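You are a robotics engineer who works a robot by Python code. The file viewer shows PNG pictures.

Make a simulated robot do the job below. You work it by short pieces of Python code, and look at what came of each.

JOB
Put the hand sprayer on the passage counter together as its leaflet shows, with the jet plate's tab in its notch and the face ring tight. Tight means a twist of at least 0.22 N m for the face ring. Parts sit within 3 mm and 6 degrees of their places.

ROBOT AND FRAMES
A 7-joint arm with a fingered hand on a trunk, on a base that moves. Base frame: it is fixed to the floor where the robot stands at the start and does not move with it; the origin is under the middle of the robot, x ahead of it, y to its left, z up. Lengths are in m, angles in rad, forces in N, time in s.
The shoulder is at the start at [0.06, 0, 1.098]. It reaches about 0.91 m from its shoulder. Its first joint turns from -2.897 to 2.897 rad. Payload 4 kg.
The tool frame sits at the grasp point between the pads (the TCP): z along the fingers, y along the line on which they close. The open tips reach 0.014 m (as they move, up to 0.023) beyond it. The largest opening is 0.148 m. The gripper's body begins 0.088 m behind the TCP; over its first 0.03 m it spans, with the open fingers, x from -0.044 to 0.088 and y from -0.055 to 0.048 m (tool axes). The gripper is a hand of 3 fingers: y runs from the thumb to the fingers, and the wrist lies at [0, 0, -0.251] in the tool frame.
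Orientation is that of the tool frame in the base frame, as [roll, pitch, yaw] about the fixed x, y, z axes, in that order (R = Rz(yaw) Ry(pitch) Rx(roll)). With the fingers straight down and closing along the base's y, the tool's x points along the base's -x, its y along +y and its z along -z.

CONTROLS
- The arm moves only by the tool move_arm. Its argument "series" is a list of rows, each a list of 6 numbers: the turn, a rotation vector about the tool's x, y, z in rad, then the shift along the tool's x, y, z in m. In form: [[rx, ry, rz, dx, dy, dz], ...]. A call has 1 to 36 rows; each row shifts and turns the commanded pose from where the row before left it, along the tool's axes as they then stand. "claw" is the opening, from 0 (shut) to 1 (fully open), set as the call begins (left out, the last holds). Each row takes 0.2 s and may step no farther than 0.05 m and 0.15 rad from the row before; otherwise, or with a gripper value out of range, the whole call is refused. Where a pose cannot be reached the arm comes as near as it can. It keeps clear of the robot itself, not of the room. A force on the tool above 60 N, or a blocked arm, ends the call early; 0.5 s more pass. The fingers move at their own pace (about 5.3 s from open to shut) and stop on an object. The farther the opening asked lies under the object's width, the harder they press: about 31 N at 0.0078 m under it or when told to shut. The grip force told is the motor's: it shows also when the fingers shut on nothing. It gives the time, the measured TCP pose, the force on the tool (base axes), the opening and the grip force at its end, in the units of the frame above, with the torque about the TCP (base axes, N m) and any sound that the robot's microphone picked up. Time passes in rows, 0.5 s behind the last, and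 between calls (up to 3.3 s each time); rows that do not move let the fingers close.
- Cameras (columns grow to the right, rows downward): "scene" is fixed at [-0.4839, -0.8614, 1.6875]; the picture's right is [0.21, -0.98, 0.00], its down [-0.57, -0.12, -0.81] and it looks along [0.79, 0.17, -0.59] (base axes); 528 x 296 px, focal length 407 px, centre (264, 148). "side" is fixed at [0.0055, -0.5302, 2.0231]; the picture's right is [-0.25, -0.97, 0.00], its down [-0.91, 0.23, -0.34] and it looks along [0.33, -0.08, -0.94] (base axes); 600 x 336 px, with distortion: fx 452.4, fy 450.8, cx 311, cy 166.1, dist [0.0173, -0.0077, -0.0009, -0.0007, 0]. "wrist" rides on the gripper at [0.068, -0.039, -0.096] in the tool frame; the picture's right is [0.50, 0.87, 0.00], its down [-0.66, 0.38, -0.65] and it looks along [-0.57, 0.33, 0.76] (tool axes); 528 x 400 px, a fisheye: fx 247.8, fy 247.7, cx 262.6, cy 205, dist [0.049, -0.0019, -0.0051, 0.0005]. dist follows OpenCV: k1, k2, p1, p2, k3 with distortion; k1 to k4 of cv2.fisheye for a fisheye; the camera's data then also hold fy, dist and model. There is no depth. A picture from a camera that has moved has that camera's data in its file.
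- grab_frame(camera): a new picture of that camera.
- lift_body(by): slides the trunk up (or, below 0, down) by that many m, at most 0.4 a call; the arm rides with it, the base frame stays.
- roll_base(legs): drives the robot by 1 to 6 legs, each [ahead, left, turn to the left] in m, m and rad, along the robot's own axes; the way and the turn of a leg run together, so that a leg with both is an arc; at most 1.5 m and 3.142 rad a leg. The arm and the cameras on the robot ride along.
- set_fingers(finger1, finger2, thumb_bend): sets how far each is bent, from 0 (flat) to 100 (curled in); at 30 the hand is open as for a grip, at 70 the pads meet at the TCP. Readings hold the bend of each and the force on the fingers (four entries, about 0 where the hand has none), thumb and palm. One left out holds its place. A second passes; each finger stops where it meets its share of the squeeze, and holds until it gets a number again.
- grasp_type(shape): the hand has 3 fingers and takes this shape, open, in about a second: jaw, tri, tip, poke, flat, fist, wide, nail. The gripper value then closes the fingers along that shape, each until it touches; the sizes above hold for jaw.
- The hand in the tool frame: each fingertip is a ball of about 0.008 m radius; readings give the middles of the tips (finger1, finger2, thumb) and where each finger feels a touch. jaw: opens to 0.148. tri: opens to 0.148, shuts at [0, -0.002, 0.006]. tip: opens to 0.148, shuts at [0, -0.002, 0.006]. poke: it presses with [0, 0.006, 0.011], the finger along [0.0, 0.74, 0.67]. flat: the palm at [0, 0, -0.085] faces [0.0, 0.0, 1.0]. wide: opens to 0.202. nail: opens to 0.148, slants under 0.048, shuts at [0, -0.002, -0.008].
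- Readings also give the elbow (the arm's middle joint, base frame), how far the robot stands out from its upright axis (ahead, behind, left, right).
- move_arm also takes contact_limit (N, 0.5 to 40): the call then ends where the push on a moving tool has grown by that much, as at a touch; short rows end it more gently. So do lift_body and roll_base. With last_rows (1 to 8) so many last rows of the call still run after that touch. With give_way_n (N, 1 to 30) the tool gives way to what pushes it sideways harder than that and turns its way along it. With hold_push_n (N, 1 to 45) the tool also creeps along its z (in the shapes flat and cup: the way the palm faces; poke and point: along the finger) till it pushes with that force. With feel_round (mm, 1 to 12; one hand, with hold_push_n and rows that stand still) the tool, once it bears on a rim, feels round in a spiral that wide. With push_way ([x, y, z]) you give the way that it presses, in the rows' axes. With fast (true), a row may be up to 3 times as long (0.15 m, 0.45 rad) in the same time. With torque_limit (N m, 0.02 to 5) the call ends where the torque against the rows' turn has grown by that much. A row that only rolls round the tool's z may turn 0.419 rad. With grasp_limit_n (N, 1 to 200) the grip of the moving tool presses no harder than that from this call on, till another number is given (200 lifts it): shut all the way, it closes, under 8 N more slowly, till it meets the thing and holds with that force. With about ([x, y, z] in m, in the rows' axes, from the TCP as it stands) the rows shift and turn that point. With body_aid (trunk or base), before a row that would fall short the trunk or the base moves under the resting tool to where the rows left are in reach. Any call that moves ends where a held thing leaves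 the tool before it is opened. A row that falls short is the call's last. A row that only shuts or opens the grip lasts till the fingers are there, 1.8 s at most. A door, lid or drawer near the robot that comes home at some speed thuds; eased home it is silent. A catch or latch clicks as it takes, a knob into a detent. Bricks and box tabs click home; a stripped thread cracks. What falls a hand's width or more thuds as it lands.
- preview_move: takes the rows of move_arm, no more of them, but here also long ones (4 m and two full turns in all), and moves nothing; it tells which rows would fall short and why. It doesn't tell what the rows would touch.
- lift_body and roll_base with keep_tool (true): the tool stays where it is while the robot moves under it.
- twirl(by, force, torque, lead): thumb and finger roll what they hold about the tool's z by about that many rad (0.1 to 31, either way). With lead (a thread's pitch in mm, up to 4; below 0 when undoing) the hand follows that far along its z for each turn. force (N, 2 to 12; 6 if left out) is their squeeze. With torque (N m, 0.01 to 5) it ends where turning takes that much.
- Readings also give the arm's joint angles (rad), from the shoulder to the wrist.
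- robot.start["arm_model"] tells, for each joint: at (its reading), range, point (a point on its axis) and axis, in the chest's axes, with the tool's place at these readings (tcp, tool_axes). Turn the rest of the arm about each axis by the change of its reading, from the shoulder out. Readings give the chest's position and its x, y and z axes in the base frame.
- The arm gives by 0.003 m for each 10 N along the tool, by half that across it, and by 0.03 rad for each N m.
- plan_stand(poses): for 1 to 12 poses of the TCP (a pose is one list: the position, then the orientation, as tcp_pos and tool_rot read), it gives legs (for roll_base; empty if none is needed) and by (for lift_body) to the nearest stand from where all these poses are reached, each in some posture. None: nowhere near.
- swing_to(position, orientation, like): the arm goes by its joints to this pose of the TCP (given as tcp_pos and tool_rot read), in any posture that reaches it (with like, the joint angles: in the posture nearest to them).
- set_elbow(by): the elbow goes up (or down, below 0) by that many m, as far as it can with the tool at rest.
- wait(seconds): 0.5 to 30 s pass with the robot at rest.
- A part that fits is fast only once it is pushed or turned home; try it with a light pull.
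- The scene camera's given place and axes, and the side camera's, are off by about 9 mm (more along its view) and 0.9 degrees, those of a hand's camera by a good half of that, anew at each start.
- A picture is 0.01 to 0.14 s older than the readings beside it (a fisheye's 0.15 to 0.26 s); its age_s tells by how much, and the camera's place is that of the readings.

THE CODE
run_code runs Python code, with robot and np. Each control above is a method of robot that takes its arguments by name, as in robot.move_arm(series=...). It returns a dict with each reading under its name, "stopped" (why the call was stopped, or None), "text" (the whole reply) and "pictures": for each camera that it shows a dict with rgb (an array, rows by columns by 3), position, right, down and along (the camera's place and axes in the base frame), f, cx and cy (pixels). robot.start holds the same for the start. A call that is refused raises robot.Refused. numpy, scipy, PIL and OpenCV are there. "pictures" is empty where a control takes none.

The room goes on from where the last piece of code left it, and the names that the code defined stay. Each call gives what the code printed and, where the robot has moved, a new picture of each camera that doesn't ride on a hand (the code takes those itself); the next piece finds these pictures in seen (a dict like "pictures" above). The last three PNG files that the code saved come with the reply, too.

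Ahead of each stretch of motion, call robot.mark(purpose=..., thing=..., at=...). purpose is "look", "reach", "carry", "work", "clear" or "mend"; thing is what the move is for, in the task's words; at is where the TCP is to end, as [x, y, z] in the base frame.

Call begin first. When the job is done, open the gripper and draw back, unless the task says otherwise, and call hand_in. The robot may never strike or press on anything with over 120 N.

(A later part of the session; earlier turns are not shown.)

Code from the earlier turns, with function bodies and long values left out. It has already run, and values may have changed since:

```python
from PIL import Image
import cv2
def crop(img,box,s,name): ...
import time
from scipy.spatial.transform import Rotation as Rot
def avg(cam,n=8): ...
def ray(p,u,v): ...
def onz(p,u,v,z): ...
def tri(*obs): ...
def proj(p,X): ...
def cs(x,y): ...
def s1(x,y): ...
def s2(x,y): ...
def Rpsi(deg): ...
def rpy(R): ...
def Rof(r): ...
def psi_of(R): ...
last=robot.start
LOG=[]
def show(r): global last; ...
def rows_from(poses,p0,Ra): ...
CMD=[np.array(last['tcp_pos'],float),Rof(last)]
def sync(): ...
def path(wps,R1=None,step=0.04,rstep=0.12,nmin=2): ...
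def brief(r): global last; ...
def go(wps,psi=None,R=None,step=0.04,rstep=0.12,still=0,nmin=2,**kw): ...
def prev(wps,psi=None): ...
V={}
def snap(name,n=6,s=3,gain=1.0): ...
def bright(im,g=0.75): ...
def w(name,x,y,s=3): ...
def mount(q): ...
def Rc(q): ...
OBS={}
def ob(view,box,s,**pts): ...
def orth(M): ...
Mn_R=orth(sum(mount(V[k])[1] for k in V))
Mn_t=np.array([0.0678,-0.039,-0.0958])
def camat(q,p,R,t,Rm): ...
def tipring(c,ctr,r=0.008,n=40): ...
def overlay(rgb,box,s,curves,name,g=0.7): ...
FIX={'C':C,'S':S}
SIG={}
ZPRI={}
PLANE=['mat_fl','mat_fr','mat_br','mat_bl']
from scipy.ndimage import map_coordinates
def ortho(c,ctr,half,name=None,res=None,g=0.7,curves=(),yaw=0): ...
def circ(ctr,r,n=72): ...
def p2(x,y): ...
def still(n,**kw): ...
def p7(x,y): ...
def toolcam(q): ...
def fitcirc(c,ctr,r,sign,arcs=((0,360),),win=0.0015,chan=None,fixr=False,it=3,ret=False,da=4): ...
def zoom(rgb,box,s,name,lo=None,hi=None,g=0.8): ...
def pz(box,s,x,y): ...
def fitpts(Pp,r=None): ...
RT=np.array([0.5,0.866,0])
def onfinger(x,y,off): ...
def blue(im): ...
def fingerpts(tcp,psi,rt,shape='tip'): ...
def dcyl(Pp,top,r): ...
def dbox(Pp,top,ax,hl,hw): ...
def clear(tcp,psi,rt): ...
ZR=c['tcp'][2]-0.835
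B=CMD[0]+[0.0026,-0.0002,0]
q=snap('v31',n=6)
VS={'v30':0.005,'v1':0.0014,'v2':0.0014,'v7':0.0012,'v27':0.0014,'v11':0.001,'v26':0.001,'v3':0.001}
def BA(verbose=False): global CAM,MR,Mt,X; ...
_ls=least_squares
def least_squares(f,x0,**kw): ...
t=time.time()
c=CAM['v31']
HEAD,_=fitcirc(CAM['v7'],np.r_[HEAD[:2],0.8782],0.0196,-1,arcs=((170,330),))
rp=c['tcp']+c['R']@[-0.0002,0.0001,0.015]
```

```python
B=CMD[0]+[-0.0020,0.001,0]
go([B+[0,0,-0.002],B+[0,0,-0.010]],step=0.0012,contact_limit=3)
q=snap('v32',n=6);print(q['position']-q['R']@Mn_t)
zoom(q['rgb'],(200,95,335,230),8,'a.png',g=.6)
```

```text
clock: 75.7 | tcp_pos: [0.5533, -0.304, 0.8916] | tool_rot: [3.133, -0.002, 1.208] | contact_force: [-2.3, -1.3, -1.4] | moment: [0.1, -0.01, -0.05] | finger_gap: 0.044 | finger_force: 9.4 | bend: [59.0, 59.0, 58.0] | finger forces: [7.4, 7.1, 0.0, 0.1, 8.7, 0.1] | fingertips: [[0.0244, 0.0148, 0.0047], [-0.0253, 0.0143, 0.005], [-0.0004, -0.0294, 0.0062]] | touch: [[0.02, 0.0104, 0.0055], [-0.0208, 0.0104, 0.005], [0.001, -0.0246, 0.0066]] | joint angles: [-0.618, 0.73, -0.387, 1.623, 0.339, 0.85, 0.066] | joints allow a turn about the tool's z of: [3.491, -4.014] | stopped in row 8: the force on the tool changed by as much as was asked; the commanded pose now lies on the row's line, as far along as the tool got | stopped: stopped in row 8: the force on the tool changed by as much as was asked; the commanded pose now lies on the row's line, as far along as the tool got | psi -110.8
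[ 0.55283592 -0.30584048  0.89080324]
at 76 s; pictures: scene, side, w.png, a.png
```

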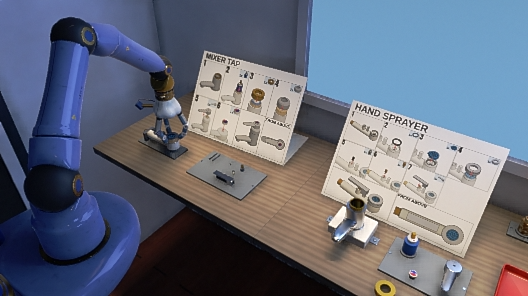

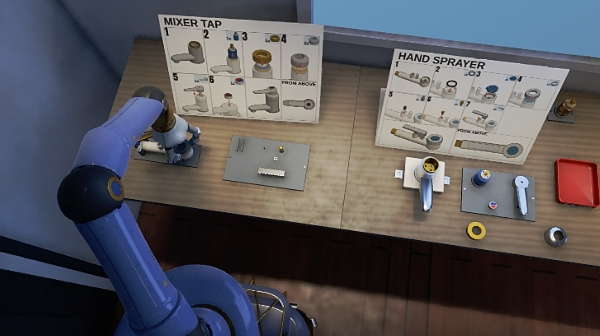

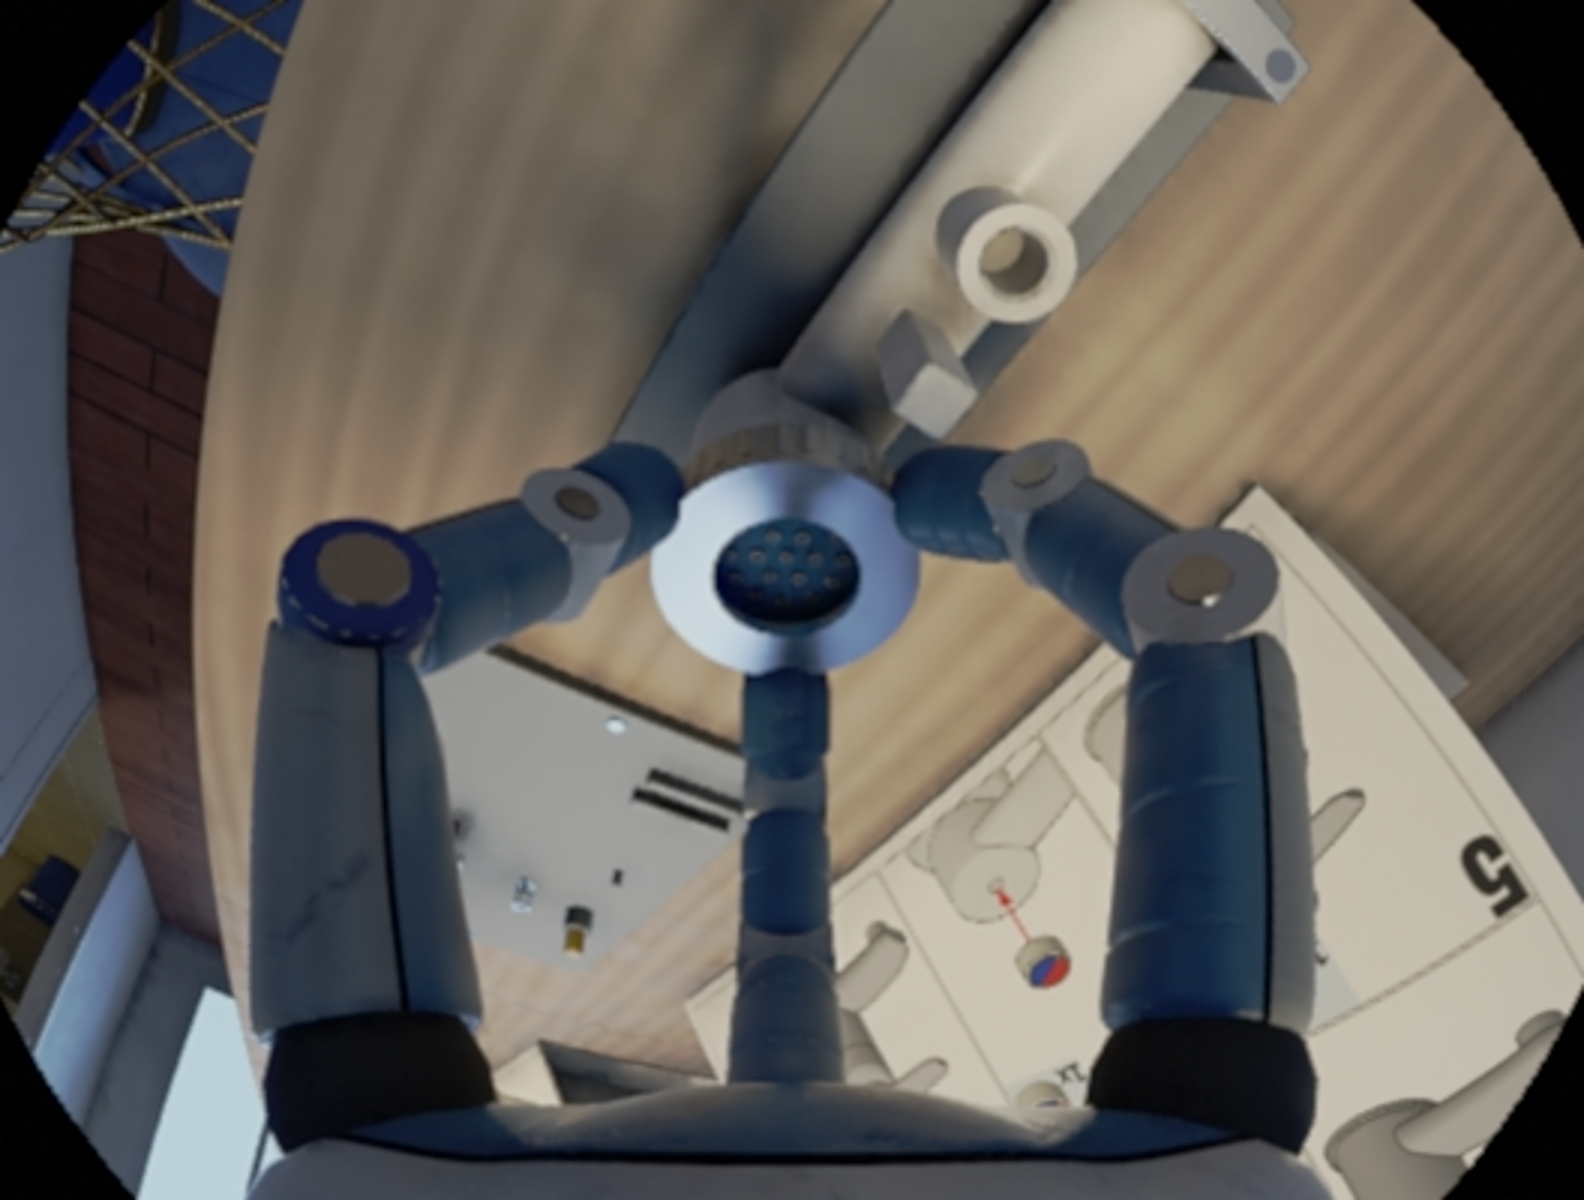

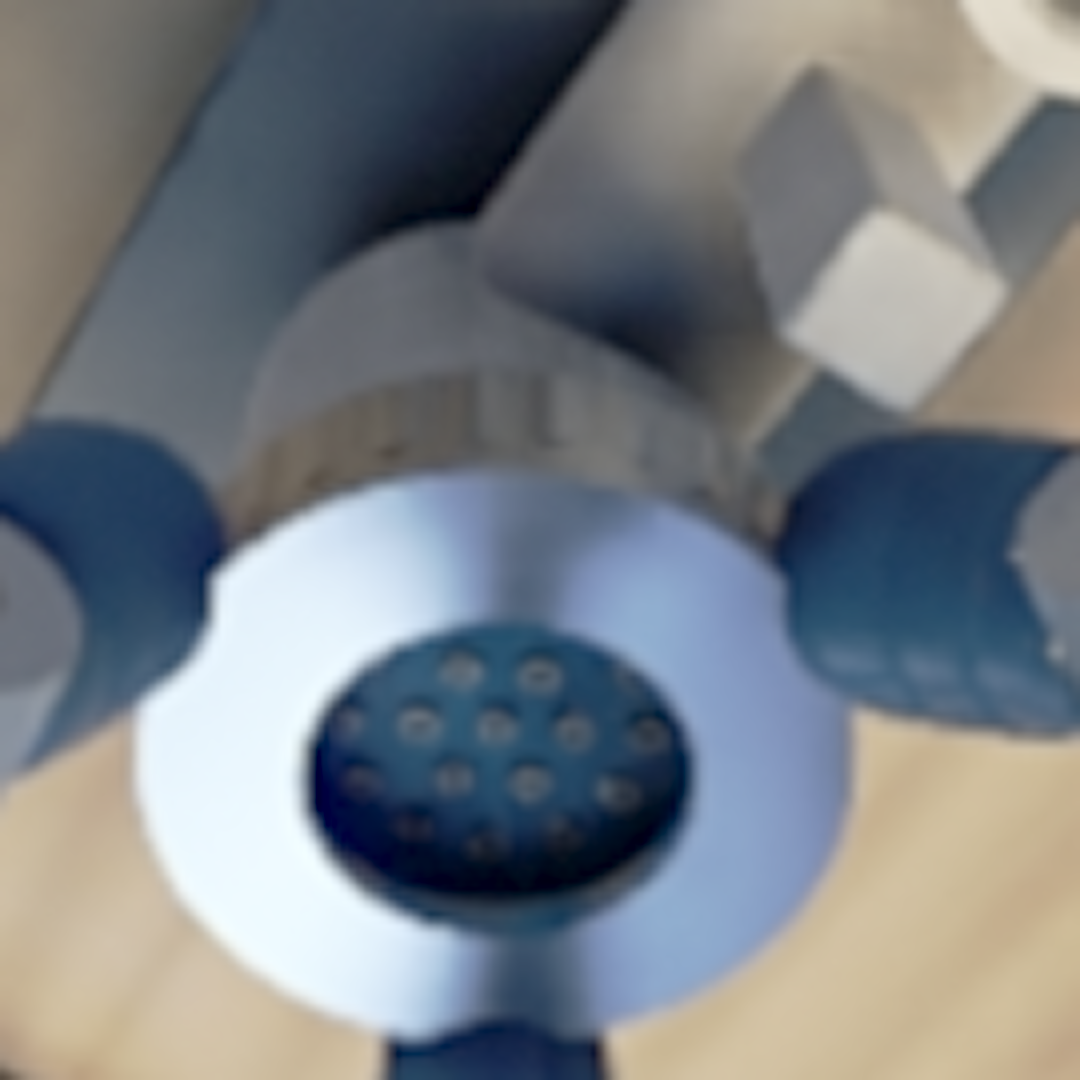

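```python
robot.mark(purpose='work',thing='face ring',at=[0.553,-0.3056,0.887])
d=Rof(last).T@np.array([-0.0004,-0.0002,0])
rows=[[0,0,0.14,*d]]+[[0,0,0.14,0,0,0]]*7
r=brief(robot.move_arm(series=rows,hold_push_n=3,torque_limit=0.2));sync()
q=snap('v33',n=4);print(q['position']-q['R']@Mn_t)
zoom(q['rgb'],(200,95,335,230),8,'a.png',g=.6)
```

```text
clock: 77.8 | tcp_pos: [0.5542, -0.3055, 0.8899] | tool_rot: [3.141, -0.007, 0.086] | contact_force: [-0.8, 0.3, 2.7] | moment: [-0.01, 0.0, 0.06] | finger_gap: 0.0451 | finger_force: 9.4 | bend: [60.0, 59.0, 58.0] | finger forces: [7.0, 8.0, 0.1, 0.1, 8.0, 0.1] | fingertips: [[0.0244, 0.0148, 0.0047], [-0.0257, 0.0147, 0.0055], [0.0001, -0.0274, 0.005]] | touch: [[0.0193, 0.0111, 0.0055], [-0.0209, 0.0117, 0.0052], [-0.0013, -0.0228, 0.0048]] | joint angles: [-0.771, 0.794, -0.62, 1.62, 0.557, 0.904, 1.037] | joints allow a turn about the tool's z of: [2.269, -5.061] | stopped: None | psi -175.1
[ 0.55437492 -0.30547831  0.89005088]
at 78 s; pictures: scene, side, w.png, a.png
```

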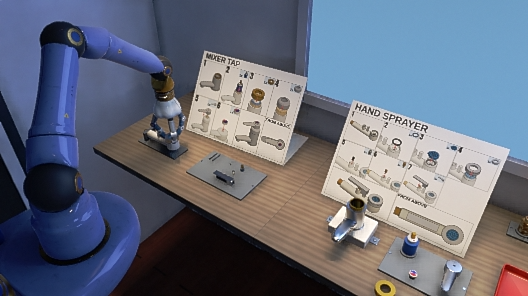

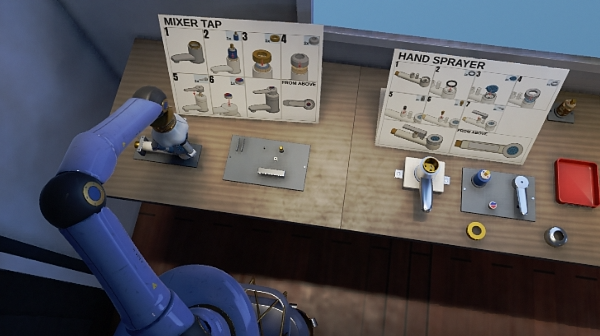

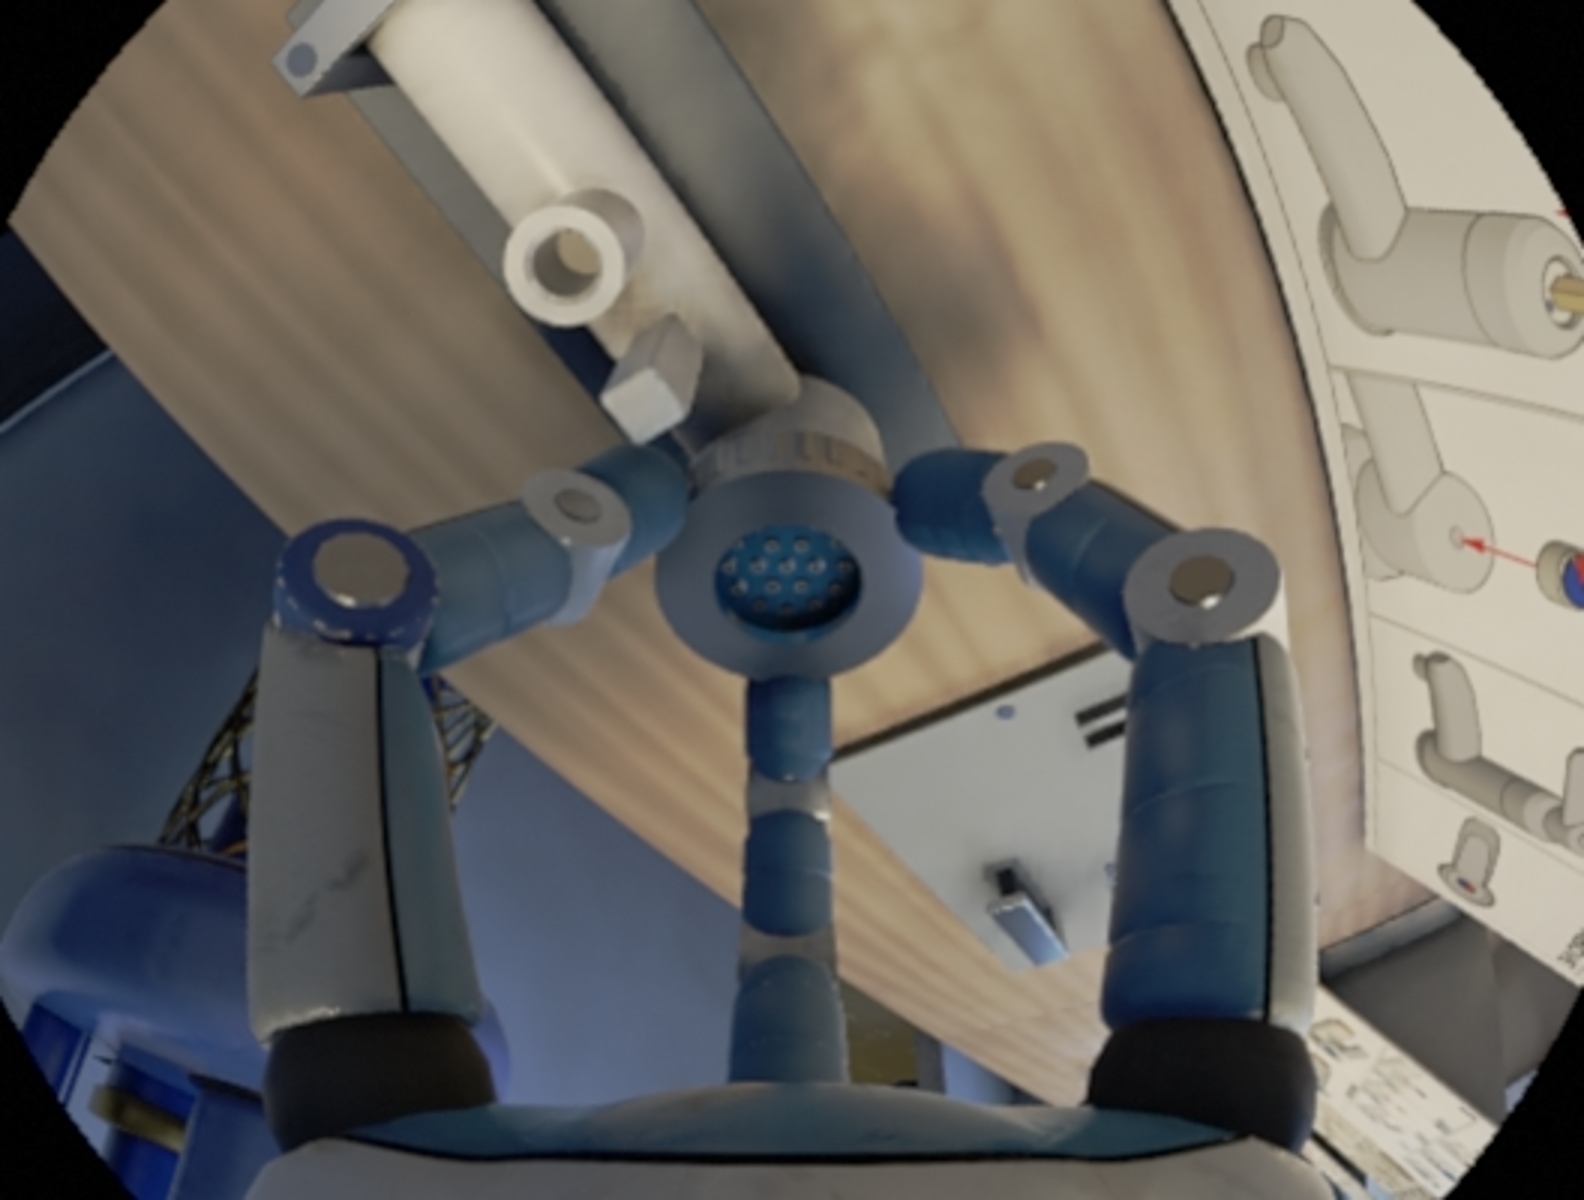

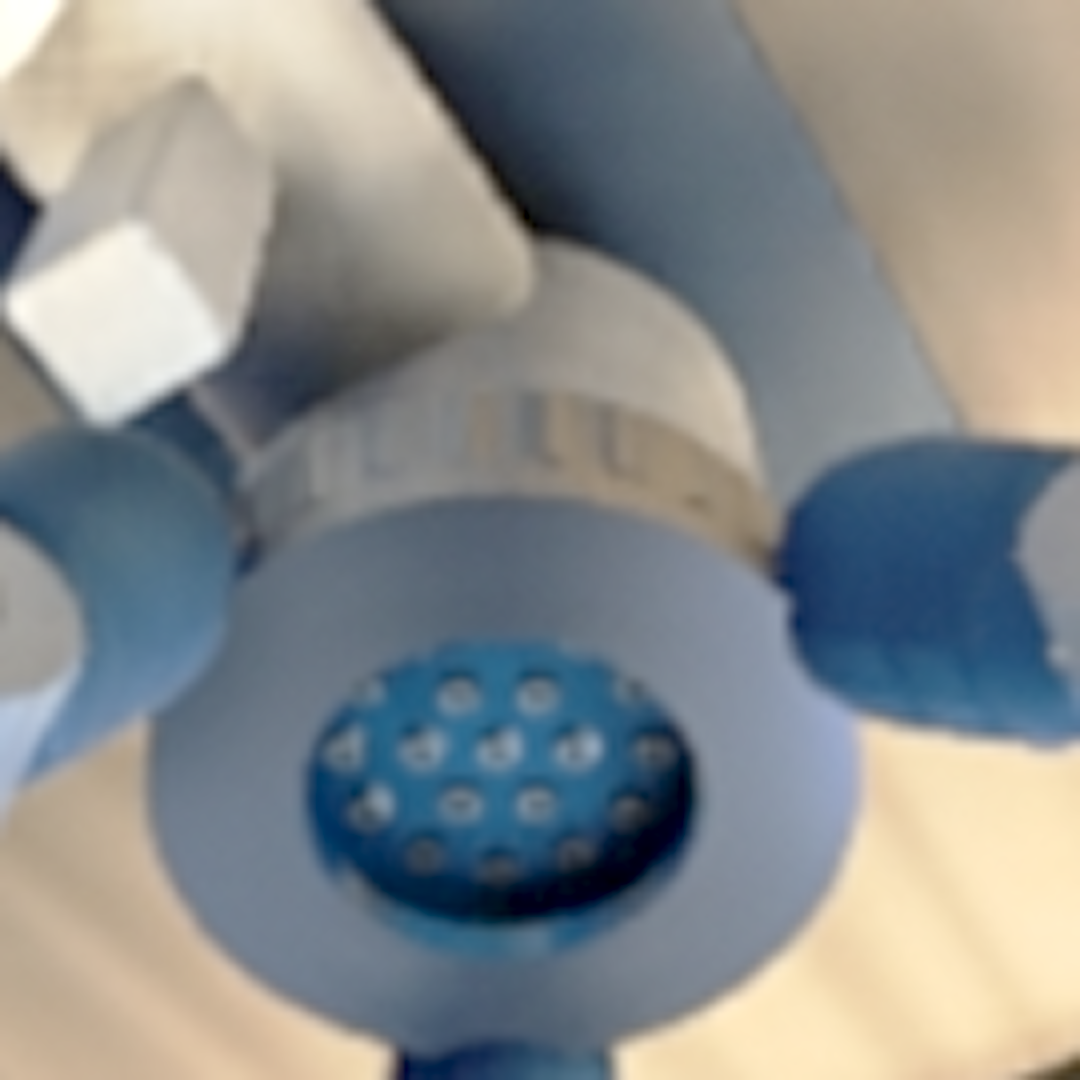

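```python
CEN=np.array([0.5534,-0.3055])
NS=1;ST=[]
def back(lift=0.0,ang=None):
    a=np.radians(((-111-psi_of(Rof(last)))+180)%360-180) if ang is None else ang
    n=max(1,int(np.ceil(a/0.40)))
    rows=[[0.]*6]+[[0,0,-a/n,0,0,0]]*n
    if lift: rows+=[[0,0,0,0,0,-lift]]
    return brief(robot.move_arm(series=rows,claw=0.053/0.1482))
def stroke(push=None,n=5,lim=0.2,F=8,ang=1.12):
    global NS
    kw=dict(hold_push_n=push) if push else {}
    r=brief(robot.move_arm(series=[[0.]*6]*2+[[0,0,ang/n,0,0,0]]*n,claw=0,grasp_limit_n=F,torque_limit=lim,**kw));sync();NS+=1
    q=snap('s%d'%NS,n=3);ST.append(q);print('   cam-derived tcp',(q['position']-q['R']@Mn_t).round(4));return r
back(lift=0.0016);r=stroke(push=2)
Image.fromarray(np.hstack([zoom(q['rgb'],(210,135,320,235),6,None,g=.7) for q in [V['v33'],ST[-1]]])).save('a.png')
```

```text
clock: 79.9 | tcp_pos: [0.5534, -0.3034, 0.8904] | tool_rot: [3.134, 0.002, 1.207] | contact_force: [0.2, -0.7, 0.6] | moment: [-0.02, 0.02, 0.0] | finger_gap: 0.0539 | finger_force: 0.1 | bend: [56.0, 56.0, 55.0] | finger forces: [0.1, 0.0, 0.0, 0.0, 0.1, 0.0] | fingertips: [[0.0287, 0.0171, 0.0059], [-0.0293, 0.0175, 0.0051], [0.0011, -0.0349, 0.0042]] | joint angles: [-0.593, 0.724, -0.349, 1.618, 0.302, 0.846, 0.099] | joints allow a turn about the tool's z of: [3.491, -4.014] | stopped: None | psi -110.8
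clock: 83.0 | tcp_pos: [0.5539, -0.3055, 0.8881] | tool_rot: [3.139, -0.007, 0.081] | contact_force: [0.8, -2.5, 3.1] | moment: [-0.03, 0.0, 0.04] | finger_gap: 0.0447 | finger_force: 8.0 | bend: [60.0, 58.0, 58.0] | finger forces: [7.0, 7.3, 0.0, 0.0, 5.6, 0.1] | fingertips: [[0.0243, 0.0138, 0.0046], [-0.0251, 0.016, 0.0048], [0.0005, -0.0287, 0.0046]] | touch: [[0.0184, 0.01, 0.0053], [-0.0217, 0.0124, 0.0057], [-0.0014, -0.0239, 0.0049]] | joint angles: [-0.752, 0.785, -0.588, 1.618, 0.524, 0.894, 1.066] | joints allow a turn about the tool's z of: [2.269, -5.236] | stopped: None | psi -175.4
   cam-derived tcp [ 0.5541 -0.3053  0.8876]
at 83 s; pictures: scene, side, w.png, a.png
```

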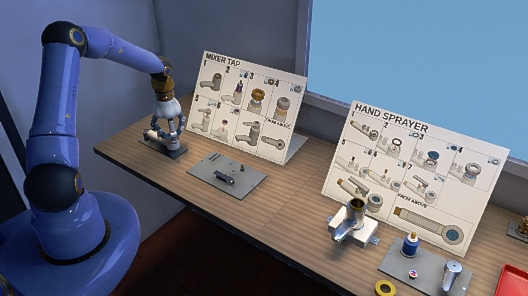

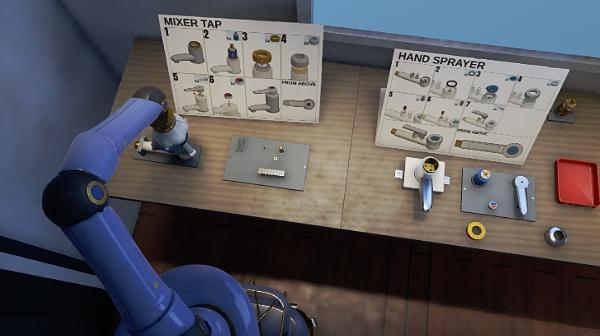

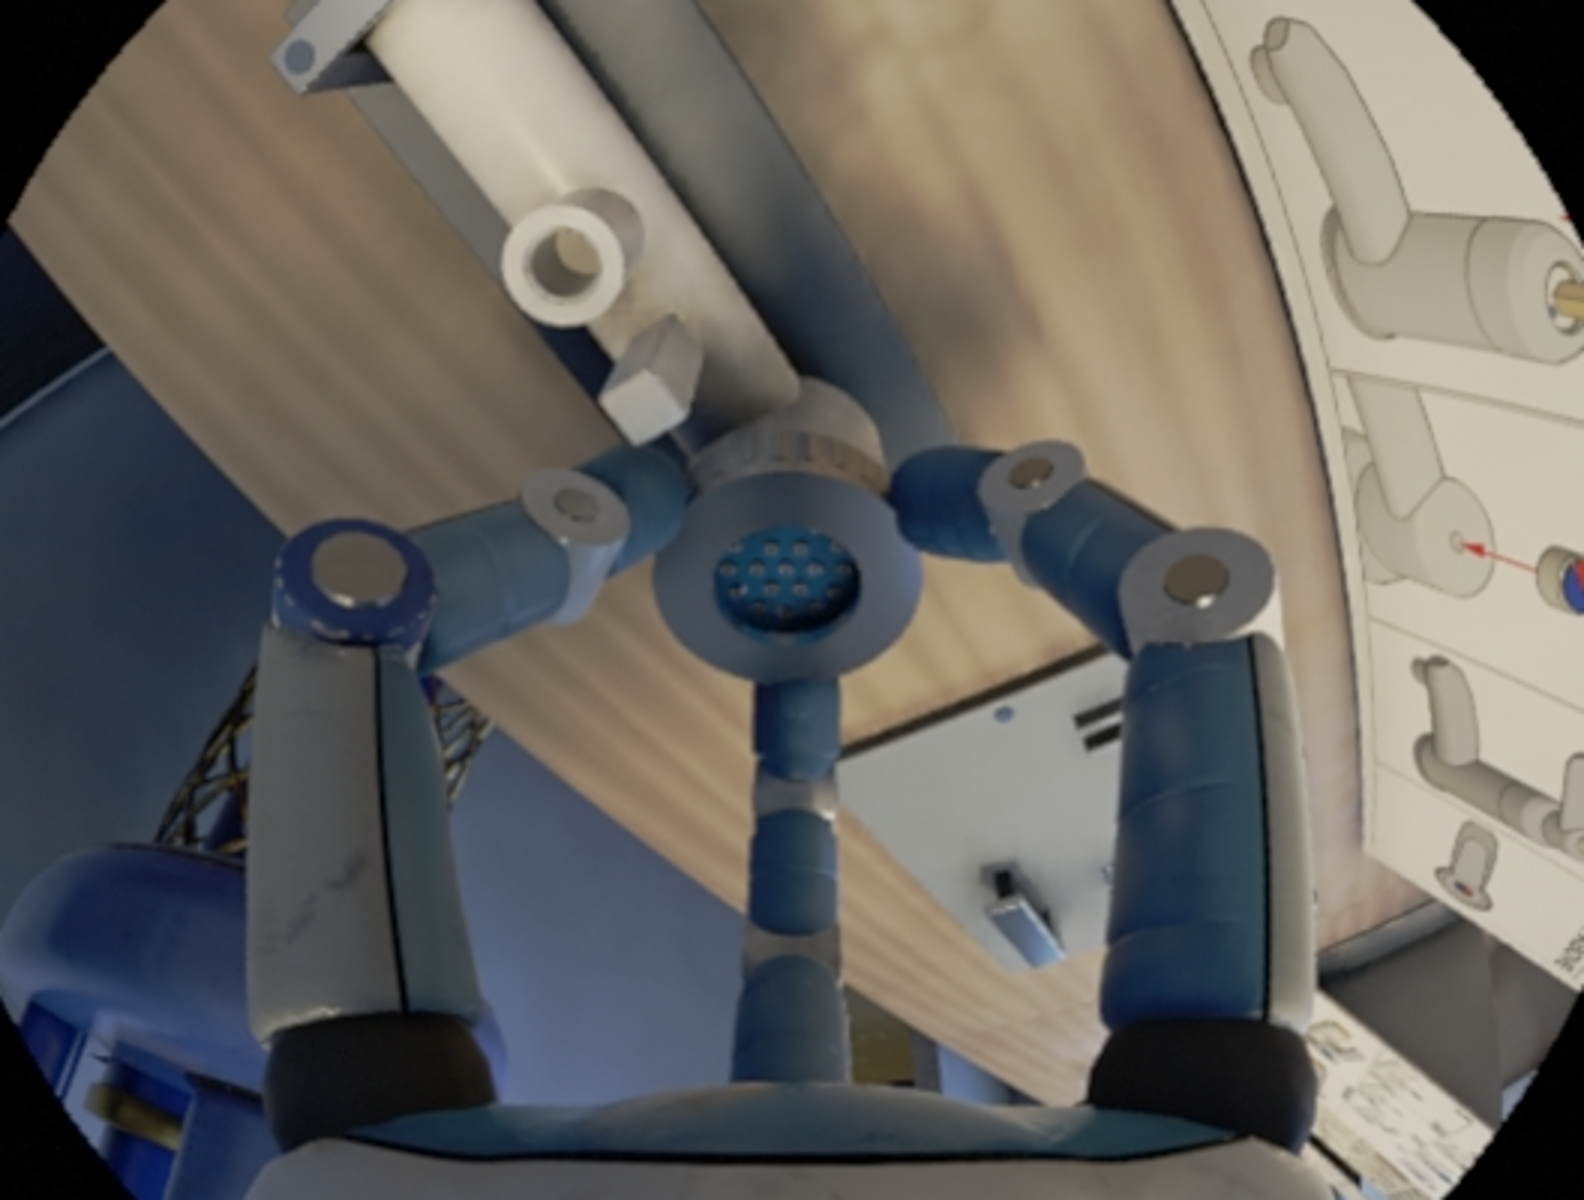

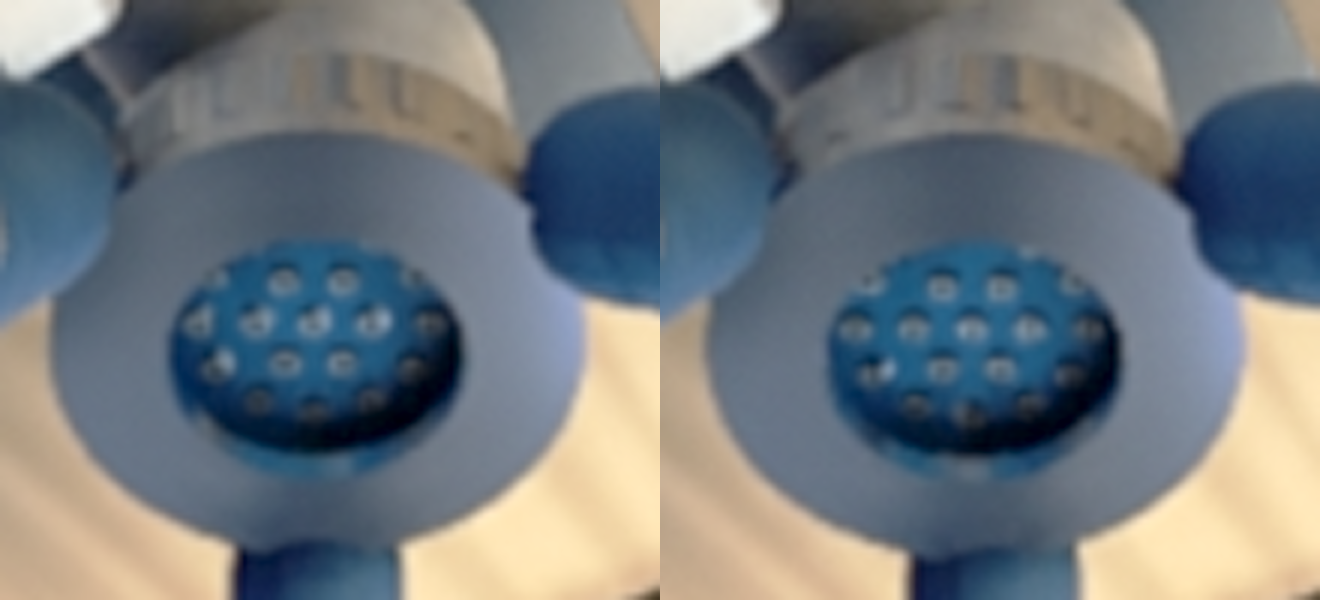

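```python
def stroke(n=5,lim=0.15,F=6,ang=1.12,dz=0.0004):
    global NS
    r=brief(robot.move_arm(series=[[0.]*6,[0,0,0,0,0,dz]]+[[0,0,ang/n,0,0,0]]*n,claw=0,grasp_limit_n=F,torque_limit=lim));sync();NS+=1
    q=snap('s%d'%NS,n=3);ST.append(q);print('   cam-derived tcp',(q['position']-q['R']@Mn_t).round(4));return r
def back(shift=None):
    a=np.radians(((-111-psi_of(Rof(last)))+180)%360-180)
    n=max(1,int(np.ceil(a/0.40)))
    rows=[[0.]*6]+[[0,0,-a/n,0,0,0]]*n
    if shift is not None: rows+=[[0,0,0,*(Rpsi(-111).T@np.array(shift))]]
    return brief(robot.move_arm(series=rows,claw=0.053/0.1482))
def brief(r):
    global last
    last=r; LOG.append({k:v for k,v in r.items() if k!='pictures'})
    skip=('elbow','trunk','robot x','stands','chest','shape','bend','joint')+(('fingertips','touch') if QUIET else ())
    print(' | '.join(l for l in r['text'].split('\n') if not l.startswith(skip)),'| psi %.1f'%psi_of(Rof(r)))
    return r
QUIET=True
for i in range(4):
    back([0,-0.0005,0.001] if i==0 else None);r=stroke()
    if r['stopped'] or abs(r['moment'][2])>0.13 or np.linalg.norm(r['contact_force'])>7: break
Image.fromarray(np.hstack([zoom(q['rgb'],(210,135,320,235),6,None,g=.7) for q in [ST[0],ST[-1]]])).save('a.png')
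import os;os.remove('w.png')
```

```text
clock: 85.0 | tcp_pos: [0.5536, -0.305, 0.8899] | tool_rot: [3.135, -0.005, 1.209] | contact_force: [-0.2, -0.2, 0.8] | moment: [0.0, 0.0, 0.0] | finger_gap: 0.0537 | finger_force: 0.1 | finger forces: [0.0, 0.0, 0.0, 0.0, 0.1, 0.0] | psi -110.7
clock: 87.6 | tcp_pos: [0.5536, -0.3072, 0.8906] | tool_rot: [3.134, -0.01, 0.082] | contact_force: [0.2, -3.1, 0.7] | moment: [-0.02, 0.02, 0.04] | finger_gap: 0.0429 | finger_force: 5.9 | finger forces: [5.9, 6.4, 0.1, 0.0, 4.1, 0.0] | psi -175.3
   cam-derived tcp [ 0.5547 -0.3056  0.8889]
clock: 89.7 | tcp_pos: [0.5539, -0.3042, 0.8911] | tool_rot: [3.13, 0.001, 1.211] | contact_force: [0.1, -0.2, 0.4] | moment: [0.03, 0.01, -0.01] | finger_gap: 0.0526 | finger_force: 0.1 | finger forces: [0.0, 0.0, 0.1, 0.0, 0.0, 0.0] | psi -110.6
clock: 92.1 | tcp_pos: [0.5522, -0.307, 0.8892] | tool_rot: [3.136, -0.007, 0.089] | contact_force: [0.9, -3.1, 0.9] | moment: [-0.05, -0.01, 0.02] | finger_gap: 0.0432 | finger_force: 5.9 | finger forces: [6.4, 6.9, 0.1, 0.0, 4.2, 0.1] | psi -174.9
   cam-derived tcp [ 0.5546 -0.3045  0.8893]
clock: 94.2 | tcp_pos: [0.5536, -0.3051, 0.8882] | tool_rot: [3.132, 0.004, 1.214] | contact_force: [-0.4, 0.9, -1.0] | moment: [0.02, -0.01, 0.01] | finger_gap: 0.0521 | finger_force: 0.2 | finger forces: [0.0, 0.0, 0.0, 0.1, 0.0, 0.0] | psi -110.4
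clock: 96.6 | tcp_pos: [0.5531, -0.3062, 0.8885] | tool_rot: [3.136, -0.003, 0.085] | contact_force: [-1.2, -2.0, 1.0] | moment: [-0.03, 0.05, 0.01] | finger_gap: 0.0413 | finger_force: 6.7 | finger forces: [6.1, 6.3, 0.0, 0.1, 5.1, 0.1] | psi -175.1
   cam-derived tcp [ 0.5538 -0.3055  0.8876]
clock: 98.7 | tcp_pos: [0.5549, -0.3053, 0.8894] | tool_rot: [3.132, -0.002, 1.211] | contact_force: [0.5, 0.0, -0.4] | moment: [-0.01, 0.0, 0.0] | finger_gap: 0.052 | finger_force: 0.0 | finger forces: [0.0, 0.0, 0.0, 0.1, 0.0, 0.0] | psi -110.6
clock: 101.2 | tcp_pos: [0.5523, -0.3056, 0.8883] | tool_rot: [3.138, -0.003, 0.088] | contact_force: [0.7, -0.9, -0.6] | moment: [-0.02, -0.03, 0.03] | finger_gap: 0.041 | finger_force: 6.1 | finger forces: [6.0, 5.5, 0.0, 0.0, 5.3, 0.0] | psi -175.0
   cam-derived tcp [ 0.554  -0.3051  0.8877]
at 101 s; pictures: scene, side, a.png
```

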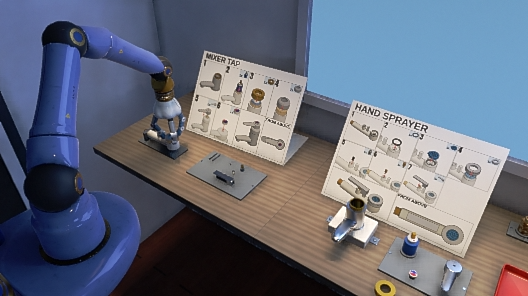

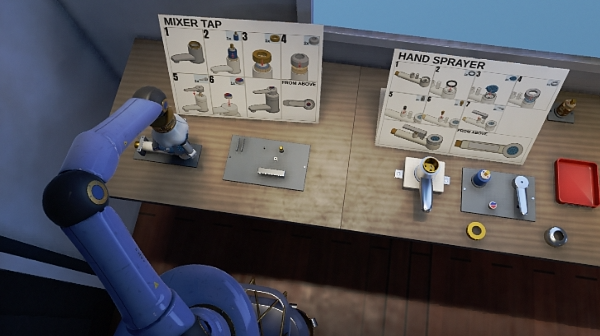

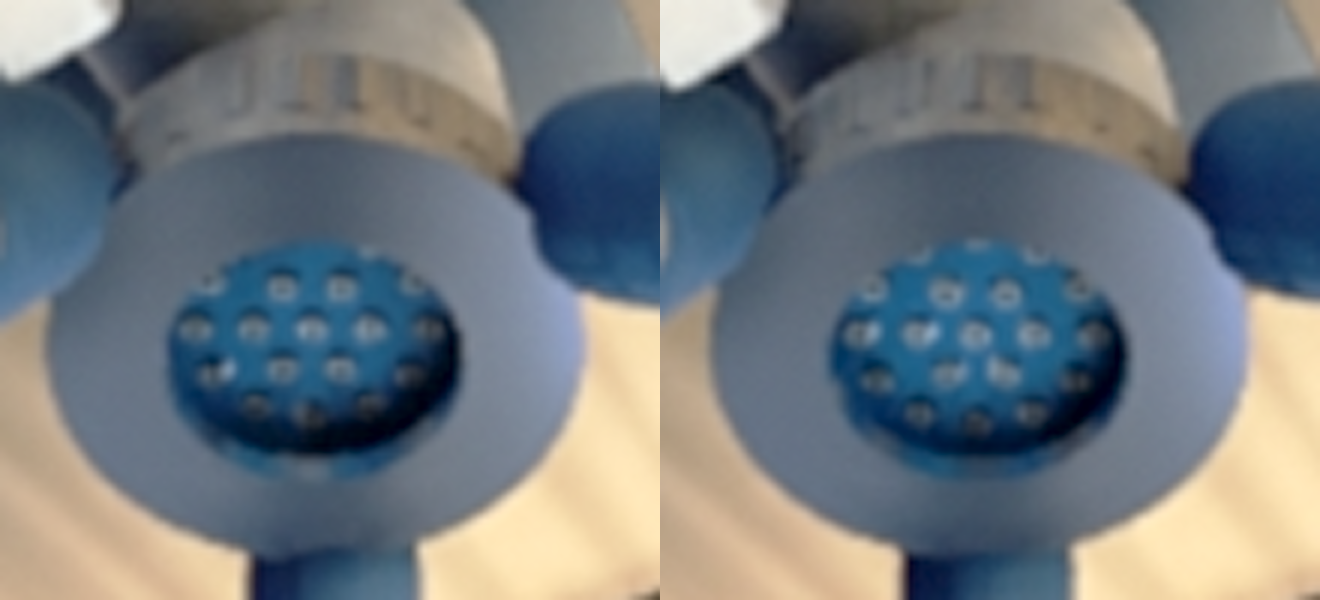

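```python
import io,contextlib
from scipy.ndimage import gaussian_filter
def ringgap(q):
    c=toolcam(q);z=0.002
    with contextlib.redirect_stdout(io.StringIO()):
        rc,rr=fitcirc(c,[-0.001,0.0005,z],0.0233,1,arcs=((75,125),(175,225)),win=.003,fixr=True)
    g=gaussian_filter(q['rgb'][...,0],1.2)
    a=np.radians(180+psi_of(q['R'])-67+np.arange(6)*60);pat=np.vstack([[0,0,0],0.0053*np.stack([np.cos(a),np.sin(a),0*a],1)])
    best=[]
    for h in np.arange(0.001,0.009,0.00005):
        for s in np.arange(-0.0008,0.00081,0.0002):
            uv=proj(c,rc+pat+RT*s+[0,0,h]);best.append((map_coordinates(g,[uv[:,1],uv[:,0]],order=1).sum(),h,s))
    b=max(best);return round(b[1]*1e3,2),round(b[2]*1e3,1)
print([ringgap(q) for q in [V['v32'],V['v33']]+ST])
for i in range(3):
    back();r=stroke(n=6,dz=0.00025)
    print('gap',ringgap(ST[-1]))
    if r['stopped'] or abs(r['moment'][2])>0.12 or np.linalg.norm(r['contact_force'])>7: break
Image.fromarray(np.hstack([zoom(q['rgb'],(210,135,320,235),6,None,g=.7) for q in [ST[0],ST[-1]]])).save('a.png');os.remove('w.png')
```

```text
[(np.float64(6.15), np.float64(-0.2)), (np.float64(6.6), np.float64(-0.0)), (np.float64(6.5), np.float64(-0.4)), (np.float64(6.15), np.float64(0.2)), (np.float64(5.65), np.float64(-0.2)), (np.float64(6.05), np.float64(-0.0)), (np.float64(5.65), np.float64(-0.2))]
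clock: 103.3 | tcp_pos: [0.5524, -0.3045, 0.8894] | tool_rot: [3.135, -0.001, 1.206] | contact_force: [0.3, 0.1, -0.5] | moment: [0.0, 0.0, -0.02] | finger_gap: 0.0513 | finger_force: 0.0 | finger forces: [0.0, 0.0, 0.0, 0.0, 0.0, 0.0] | psi -110.9
clock: 106.1 | tcp_pos: [0.5546, -0.3064, 0.889] | tool_rot: [3.138, -0.009, 0.085] | contact_force: [0.2, -0.6, 0.2] | moment: [-0.02, 0.04, 0.02] | finger_gap: 0.0413 | finger_force: 6.0 | finger forces: [5.8, 6.7, 0.0, 0.0, 5.9, 0.0] | psi -175.1
   cam-derived tcp [ 0.5548 -0.3061  0.8872]
gap (np.float64(5.1), np.float64(-0.2))
clock: 108.2 | tcp_pos: [0.5542, -0.3052, 0.8878] | tool_rot: [3.135, 0.0, 1.21] | contact_force: [1.1, -1.4, 0.0] | moment: [-0.03, 0.03, 0.02] | finger_gap: 0.053 | finger_force: 0.1 | finger forces: [0.0, 0.1, 0.0, 0.1, 0.0, 0.0] | psi -110.7
clock: 111.0 | tcp_pos: [0.5547, -0.3053, 0.888] | tool_rot: [3.14, -0.003, 0.08] | contact_force: [0.5, -1.9, -0.5] | moment: [-0.01, -0.01, 0.03] | finger_gap: 0.0421 | finger_force: 5.9 | finger forces: [4.9, 5.9, 0.0, 0.0, 4.9, 0.0] | psi -175.4
   cam-derived tcp [ 0.5541 -0.3059  0.8877]
gap (np.float64(5.1), np.float64(-0.0))
clock: 113.1 | tcp_pos: [0.5524, -0.3042, 0.8879] | tool_rot: [3.134, 0.002, 1.211] | contact_force: [0.0, -0.7, -0.8] | moment: [-0.04, 0.01, 0.05] | finger_gap: 0.0515 | finger_force: 0.2 | finger forces: [0.1, 0.1, 0.1, 0.1, 0.0, 0.0] | psi -110.6
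clock: 115.9 | tcp_pos: [0.5551, -0.3048, 0.8867] | tool_rot: [3.138, -0.008, 0.084] | contact_force: [-0.6, -1.7, 0.3] | moment: [0.0, 0.05, 0.03] | finger_gap: 0.0423 | finger_force: 5.9 | finger forces: [5.3, 6.2, 0.1, 0.0, 5.3, 0.0] | psi -175.2
   cam-derived tcp [ 0.5543 -0.3061  0.886 ]
gap (np.float64(4.65), np.float64(-0.0))
at 116 s; pictures: scene, side, a.png
```

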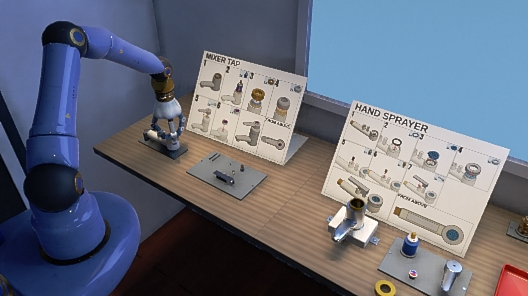

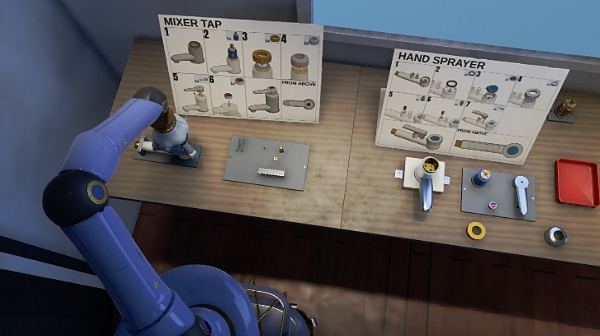

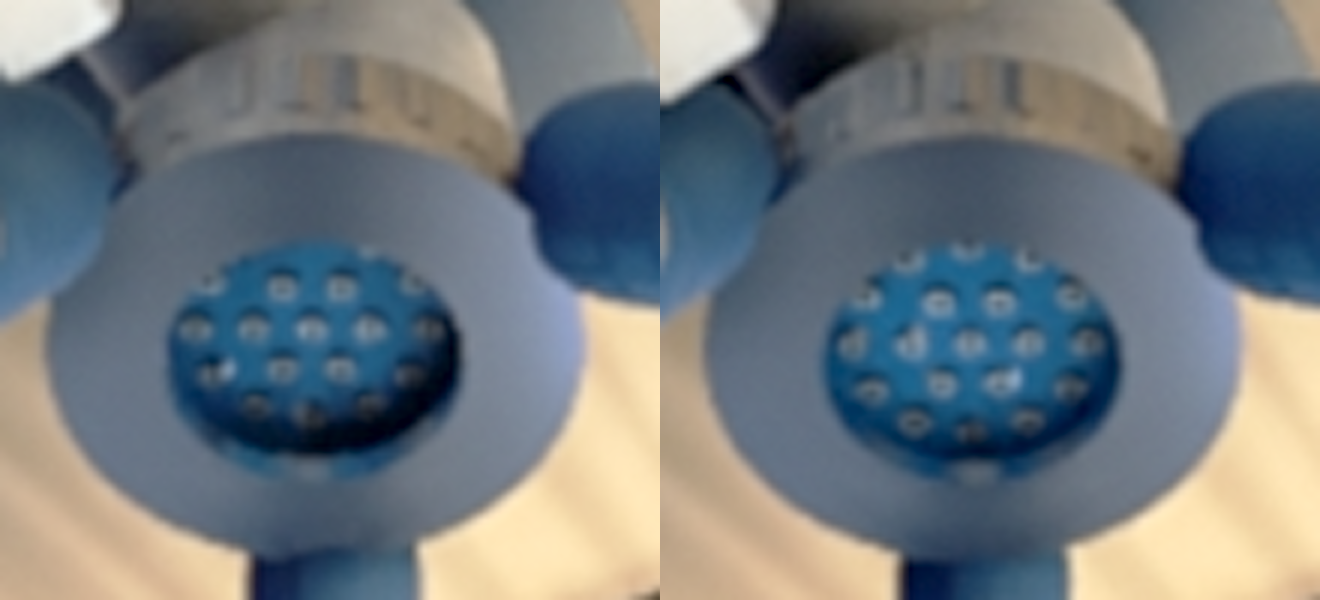

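```python
for i in range(6):
    back();r=stroke(n=7,dz=0.00025,lim=0.13)
    print('gap',ringgap(ST[-1]))
    if r['stopped'] or abs(r['moment'][2])>0.11 or np.linalg.norm(r['contact_force'])>7: break
Image.fromarray(np.hstack([zoom(q['rgb'],(210,135,320,235),6,None,g=.7) for q in [ST[0],ST[-1]]])).save('a.png');os.remove('w.png')
```

```text
clock: 118.0 | tcp_pos: [0.5548, -0.3043, 0.8871] | tool_rot: [3.134, -0.002, 1.204] | contact_force: [1.2, 0.5, -0.5] | moment: [-0.04, 0.02, -0.03] | finger_gap: 0.0525 | finger_force: 0.0 | finger forces: [0.0, 0.1, 0.0, 0.1, 0.0, 0.0] | psi -111.0
clock: 120.9 | tcp_pos: [0.5551, -0.3047, 0.8866] | tool_rot: [3.14, -0.004, 0.078] | contact_force: [0.5, -1.4, 0.0] | moment: [-0.03, 0.01, 0.06] | finger_gap: 0.0422 | finger_force: 5.8 | finger forces: [5.2, 5.3, 0.1, 0.1, 4.7, 0.0] | psi -175.5
   cam-derived tcp [ 0.5545 -0.3052  0.8875]
gap (np.float64(4.45), np.float64(-0.2))
clock: 123.0 | tcp_pos: [0.5551, -0.3044, 0.8868] | tool_rot: [3.129, 0.005, 1.211] | contact_force: [-0.7, -0.3, -0.1] | moment: [-0.03, 0.03, -0.05] | finger_gap: 0.0524 | finger_force: 0.0 | finger forces: [0.0, 0.0, 0.0, 0.0, 0.1, 0.1] | psi -110.6
clock: 125.9 | tcp_pos: [0.5529, -0.3069, 0.8863] | tool_rot: [3.138, -0.006, 0.088] | contact_force: [-0.2, -3.1, 0.2] | moment: [-0.06, 0.0, 0.02] | finger_gap: 0.0432 | finger_force: 5.7 | finger forces: [5.9, 6.3, 0.0, 0.1, 4.4, 0.0] | psi -175.0
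   cam-derived tcp [ 0.5543 -0.3064  0.8864]
gap (np.float64(4.5), np.float64(-0.0))
clock: 127.9 | tcp_pos: [0.5525, -0.3051, 0.887] | tool_rot: [3.134, 0.004, 1.215] | contact_force: [0.4, -0.1, -0.5] | moment: [0.0, -0.02, 0.01] | finger_gap: 0.0526 | finger_force: 0.0 | finger forces: [0.0, 0.0, 0.0, 0.0, 0.0, 0.0] | psi -110.4
clock: 130.7 | tcp_pos: [0.5531, -0.3048, 0.8856] | tool_rot: [3.137, -0.003, 0.083] | contact_force: [-0.9, -2.9, -0.6] | moment: [-0.02, 0.02, 0.04] | finger_gap: 0.0415 | finger_force: 6.2 | finger forces: [5.6, 6.0, 0.0, 0.0, 4.7, 0.1] | psi -175.2
   cam-derived tcp [ 0.5538 -0.3072  0.8858]
gap (np.float64(4.05), np.float64(-0.0))
clock: 132.8 | tcp_pos: [0.5526, -0.3056, 0.8864] | tool_rot: [3.135, 0.002, 1.212] | contact_force: [-0.4, -1.0, 0.4] | moment: [0.0, 0.02, 0.03] | finger_gap: 0.0515 | finger_force: 0.0 | finger forces: [0.0, 0.0, 0.0, 0.1, 0.0, 0.0] | psi -110.6
clock: 135.7 | tcp_pos: [0.5529, -0.3057, 0.886] | tool_rot: [3.138, -0.004, 0.084] | contact_force: [0.5, -2.2, 0.6] | moment: [0.03, 0.0, 0.07] | finger_gap: 0.0404 | finger_force: 5.6 | finger forces: [5.5, 6.5, 0.0, 0.0, 5.2, 0.1] | psi -175.2
   cam-derived tcp [ 0.5539 -0.3069  0.8859]
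gap (np.float64(3.6), np.float64(-0.0))
clock: 137.8 | tcp_pos: [0.5529, -0.3059, 0.8868] | tool_rot: [3.134, -0.003, 1.215] | contact_force: [0.4, 0.2, -0.5] | moment: [0.03, 0.04, 0.03] | finger_gap: 0.0532 | finger_force: 0.0 | finger forces: [0.0, 0.1, 0.1, 0.0, 0.1, 0.0] | psi -110.4
clock: 140.8 | tcp_pos: [0.5534, -0.3054, 0.8869] | tool_rot: [3.14, -0.009, 0.085] | contact_force: [-0.1, -2.3, 0.9] | moment: [-0.02, 0.02, 0.05] | finger_gap: 0.0425 | finger_force: 6.4 | finger forces: [4.2, 5.9, 0.0, 0.0, 5.7, 0.0] | psi -175.1
   cam-derived tcp [ 0.5538 -0.3066  0.8863]
gap (np.float64(3.05), np.float64(-0.0))
clock: 143.0 | tcp_pos: [0.5542, -0.3051, 0.8869] | tool_rot: [3.132, 0.001, 1.205] | contact_force: [1.1, 0.4, 0.4] | moment: [0.0, 0.0, -0.01] | finger_gap: 0.0528 | finger_force: 0.0 | finger forces: [0.1, 0.0, 0.0, 0.0, 0.0, 0.0] | psi -111.0
clock: 146.2 | tcp_pos: [0.5534, -0.3062, 0.8854] | tool_rot: [3.137, -0.004, 0.083] | contact_force: [0.3, -2.7, 0.7] | moment: [-0.04, 0.06, 0.05] | finger_gap: 0.0422 | finger_force: 5.3 | finger forces: [5.2, 7.8, 0.0, 0.0, 5.3, 0.0] | psi -175.2
   cam-derived tcp [ 0.5532 -0.3058  0.8854]
gap (np.float64(3.0), np.float64(-0.0))
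at 146 s; pictures: scene, side, a.png
```

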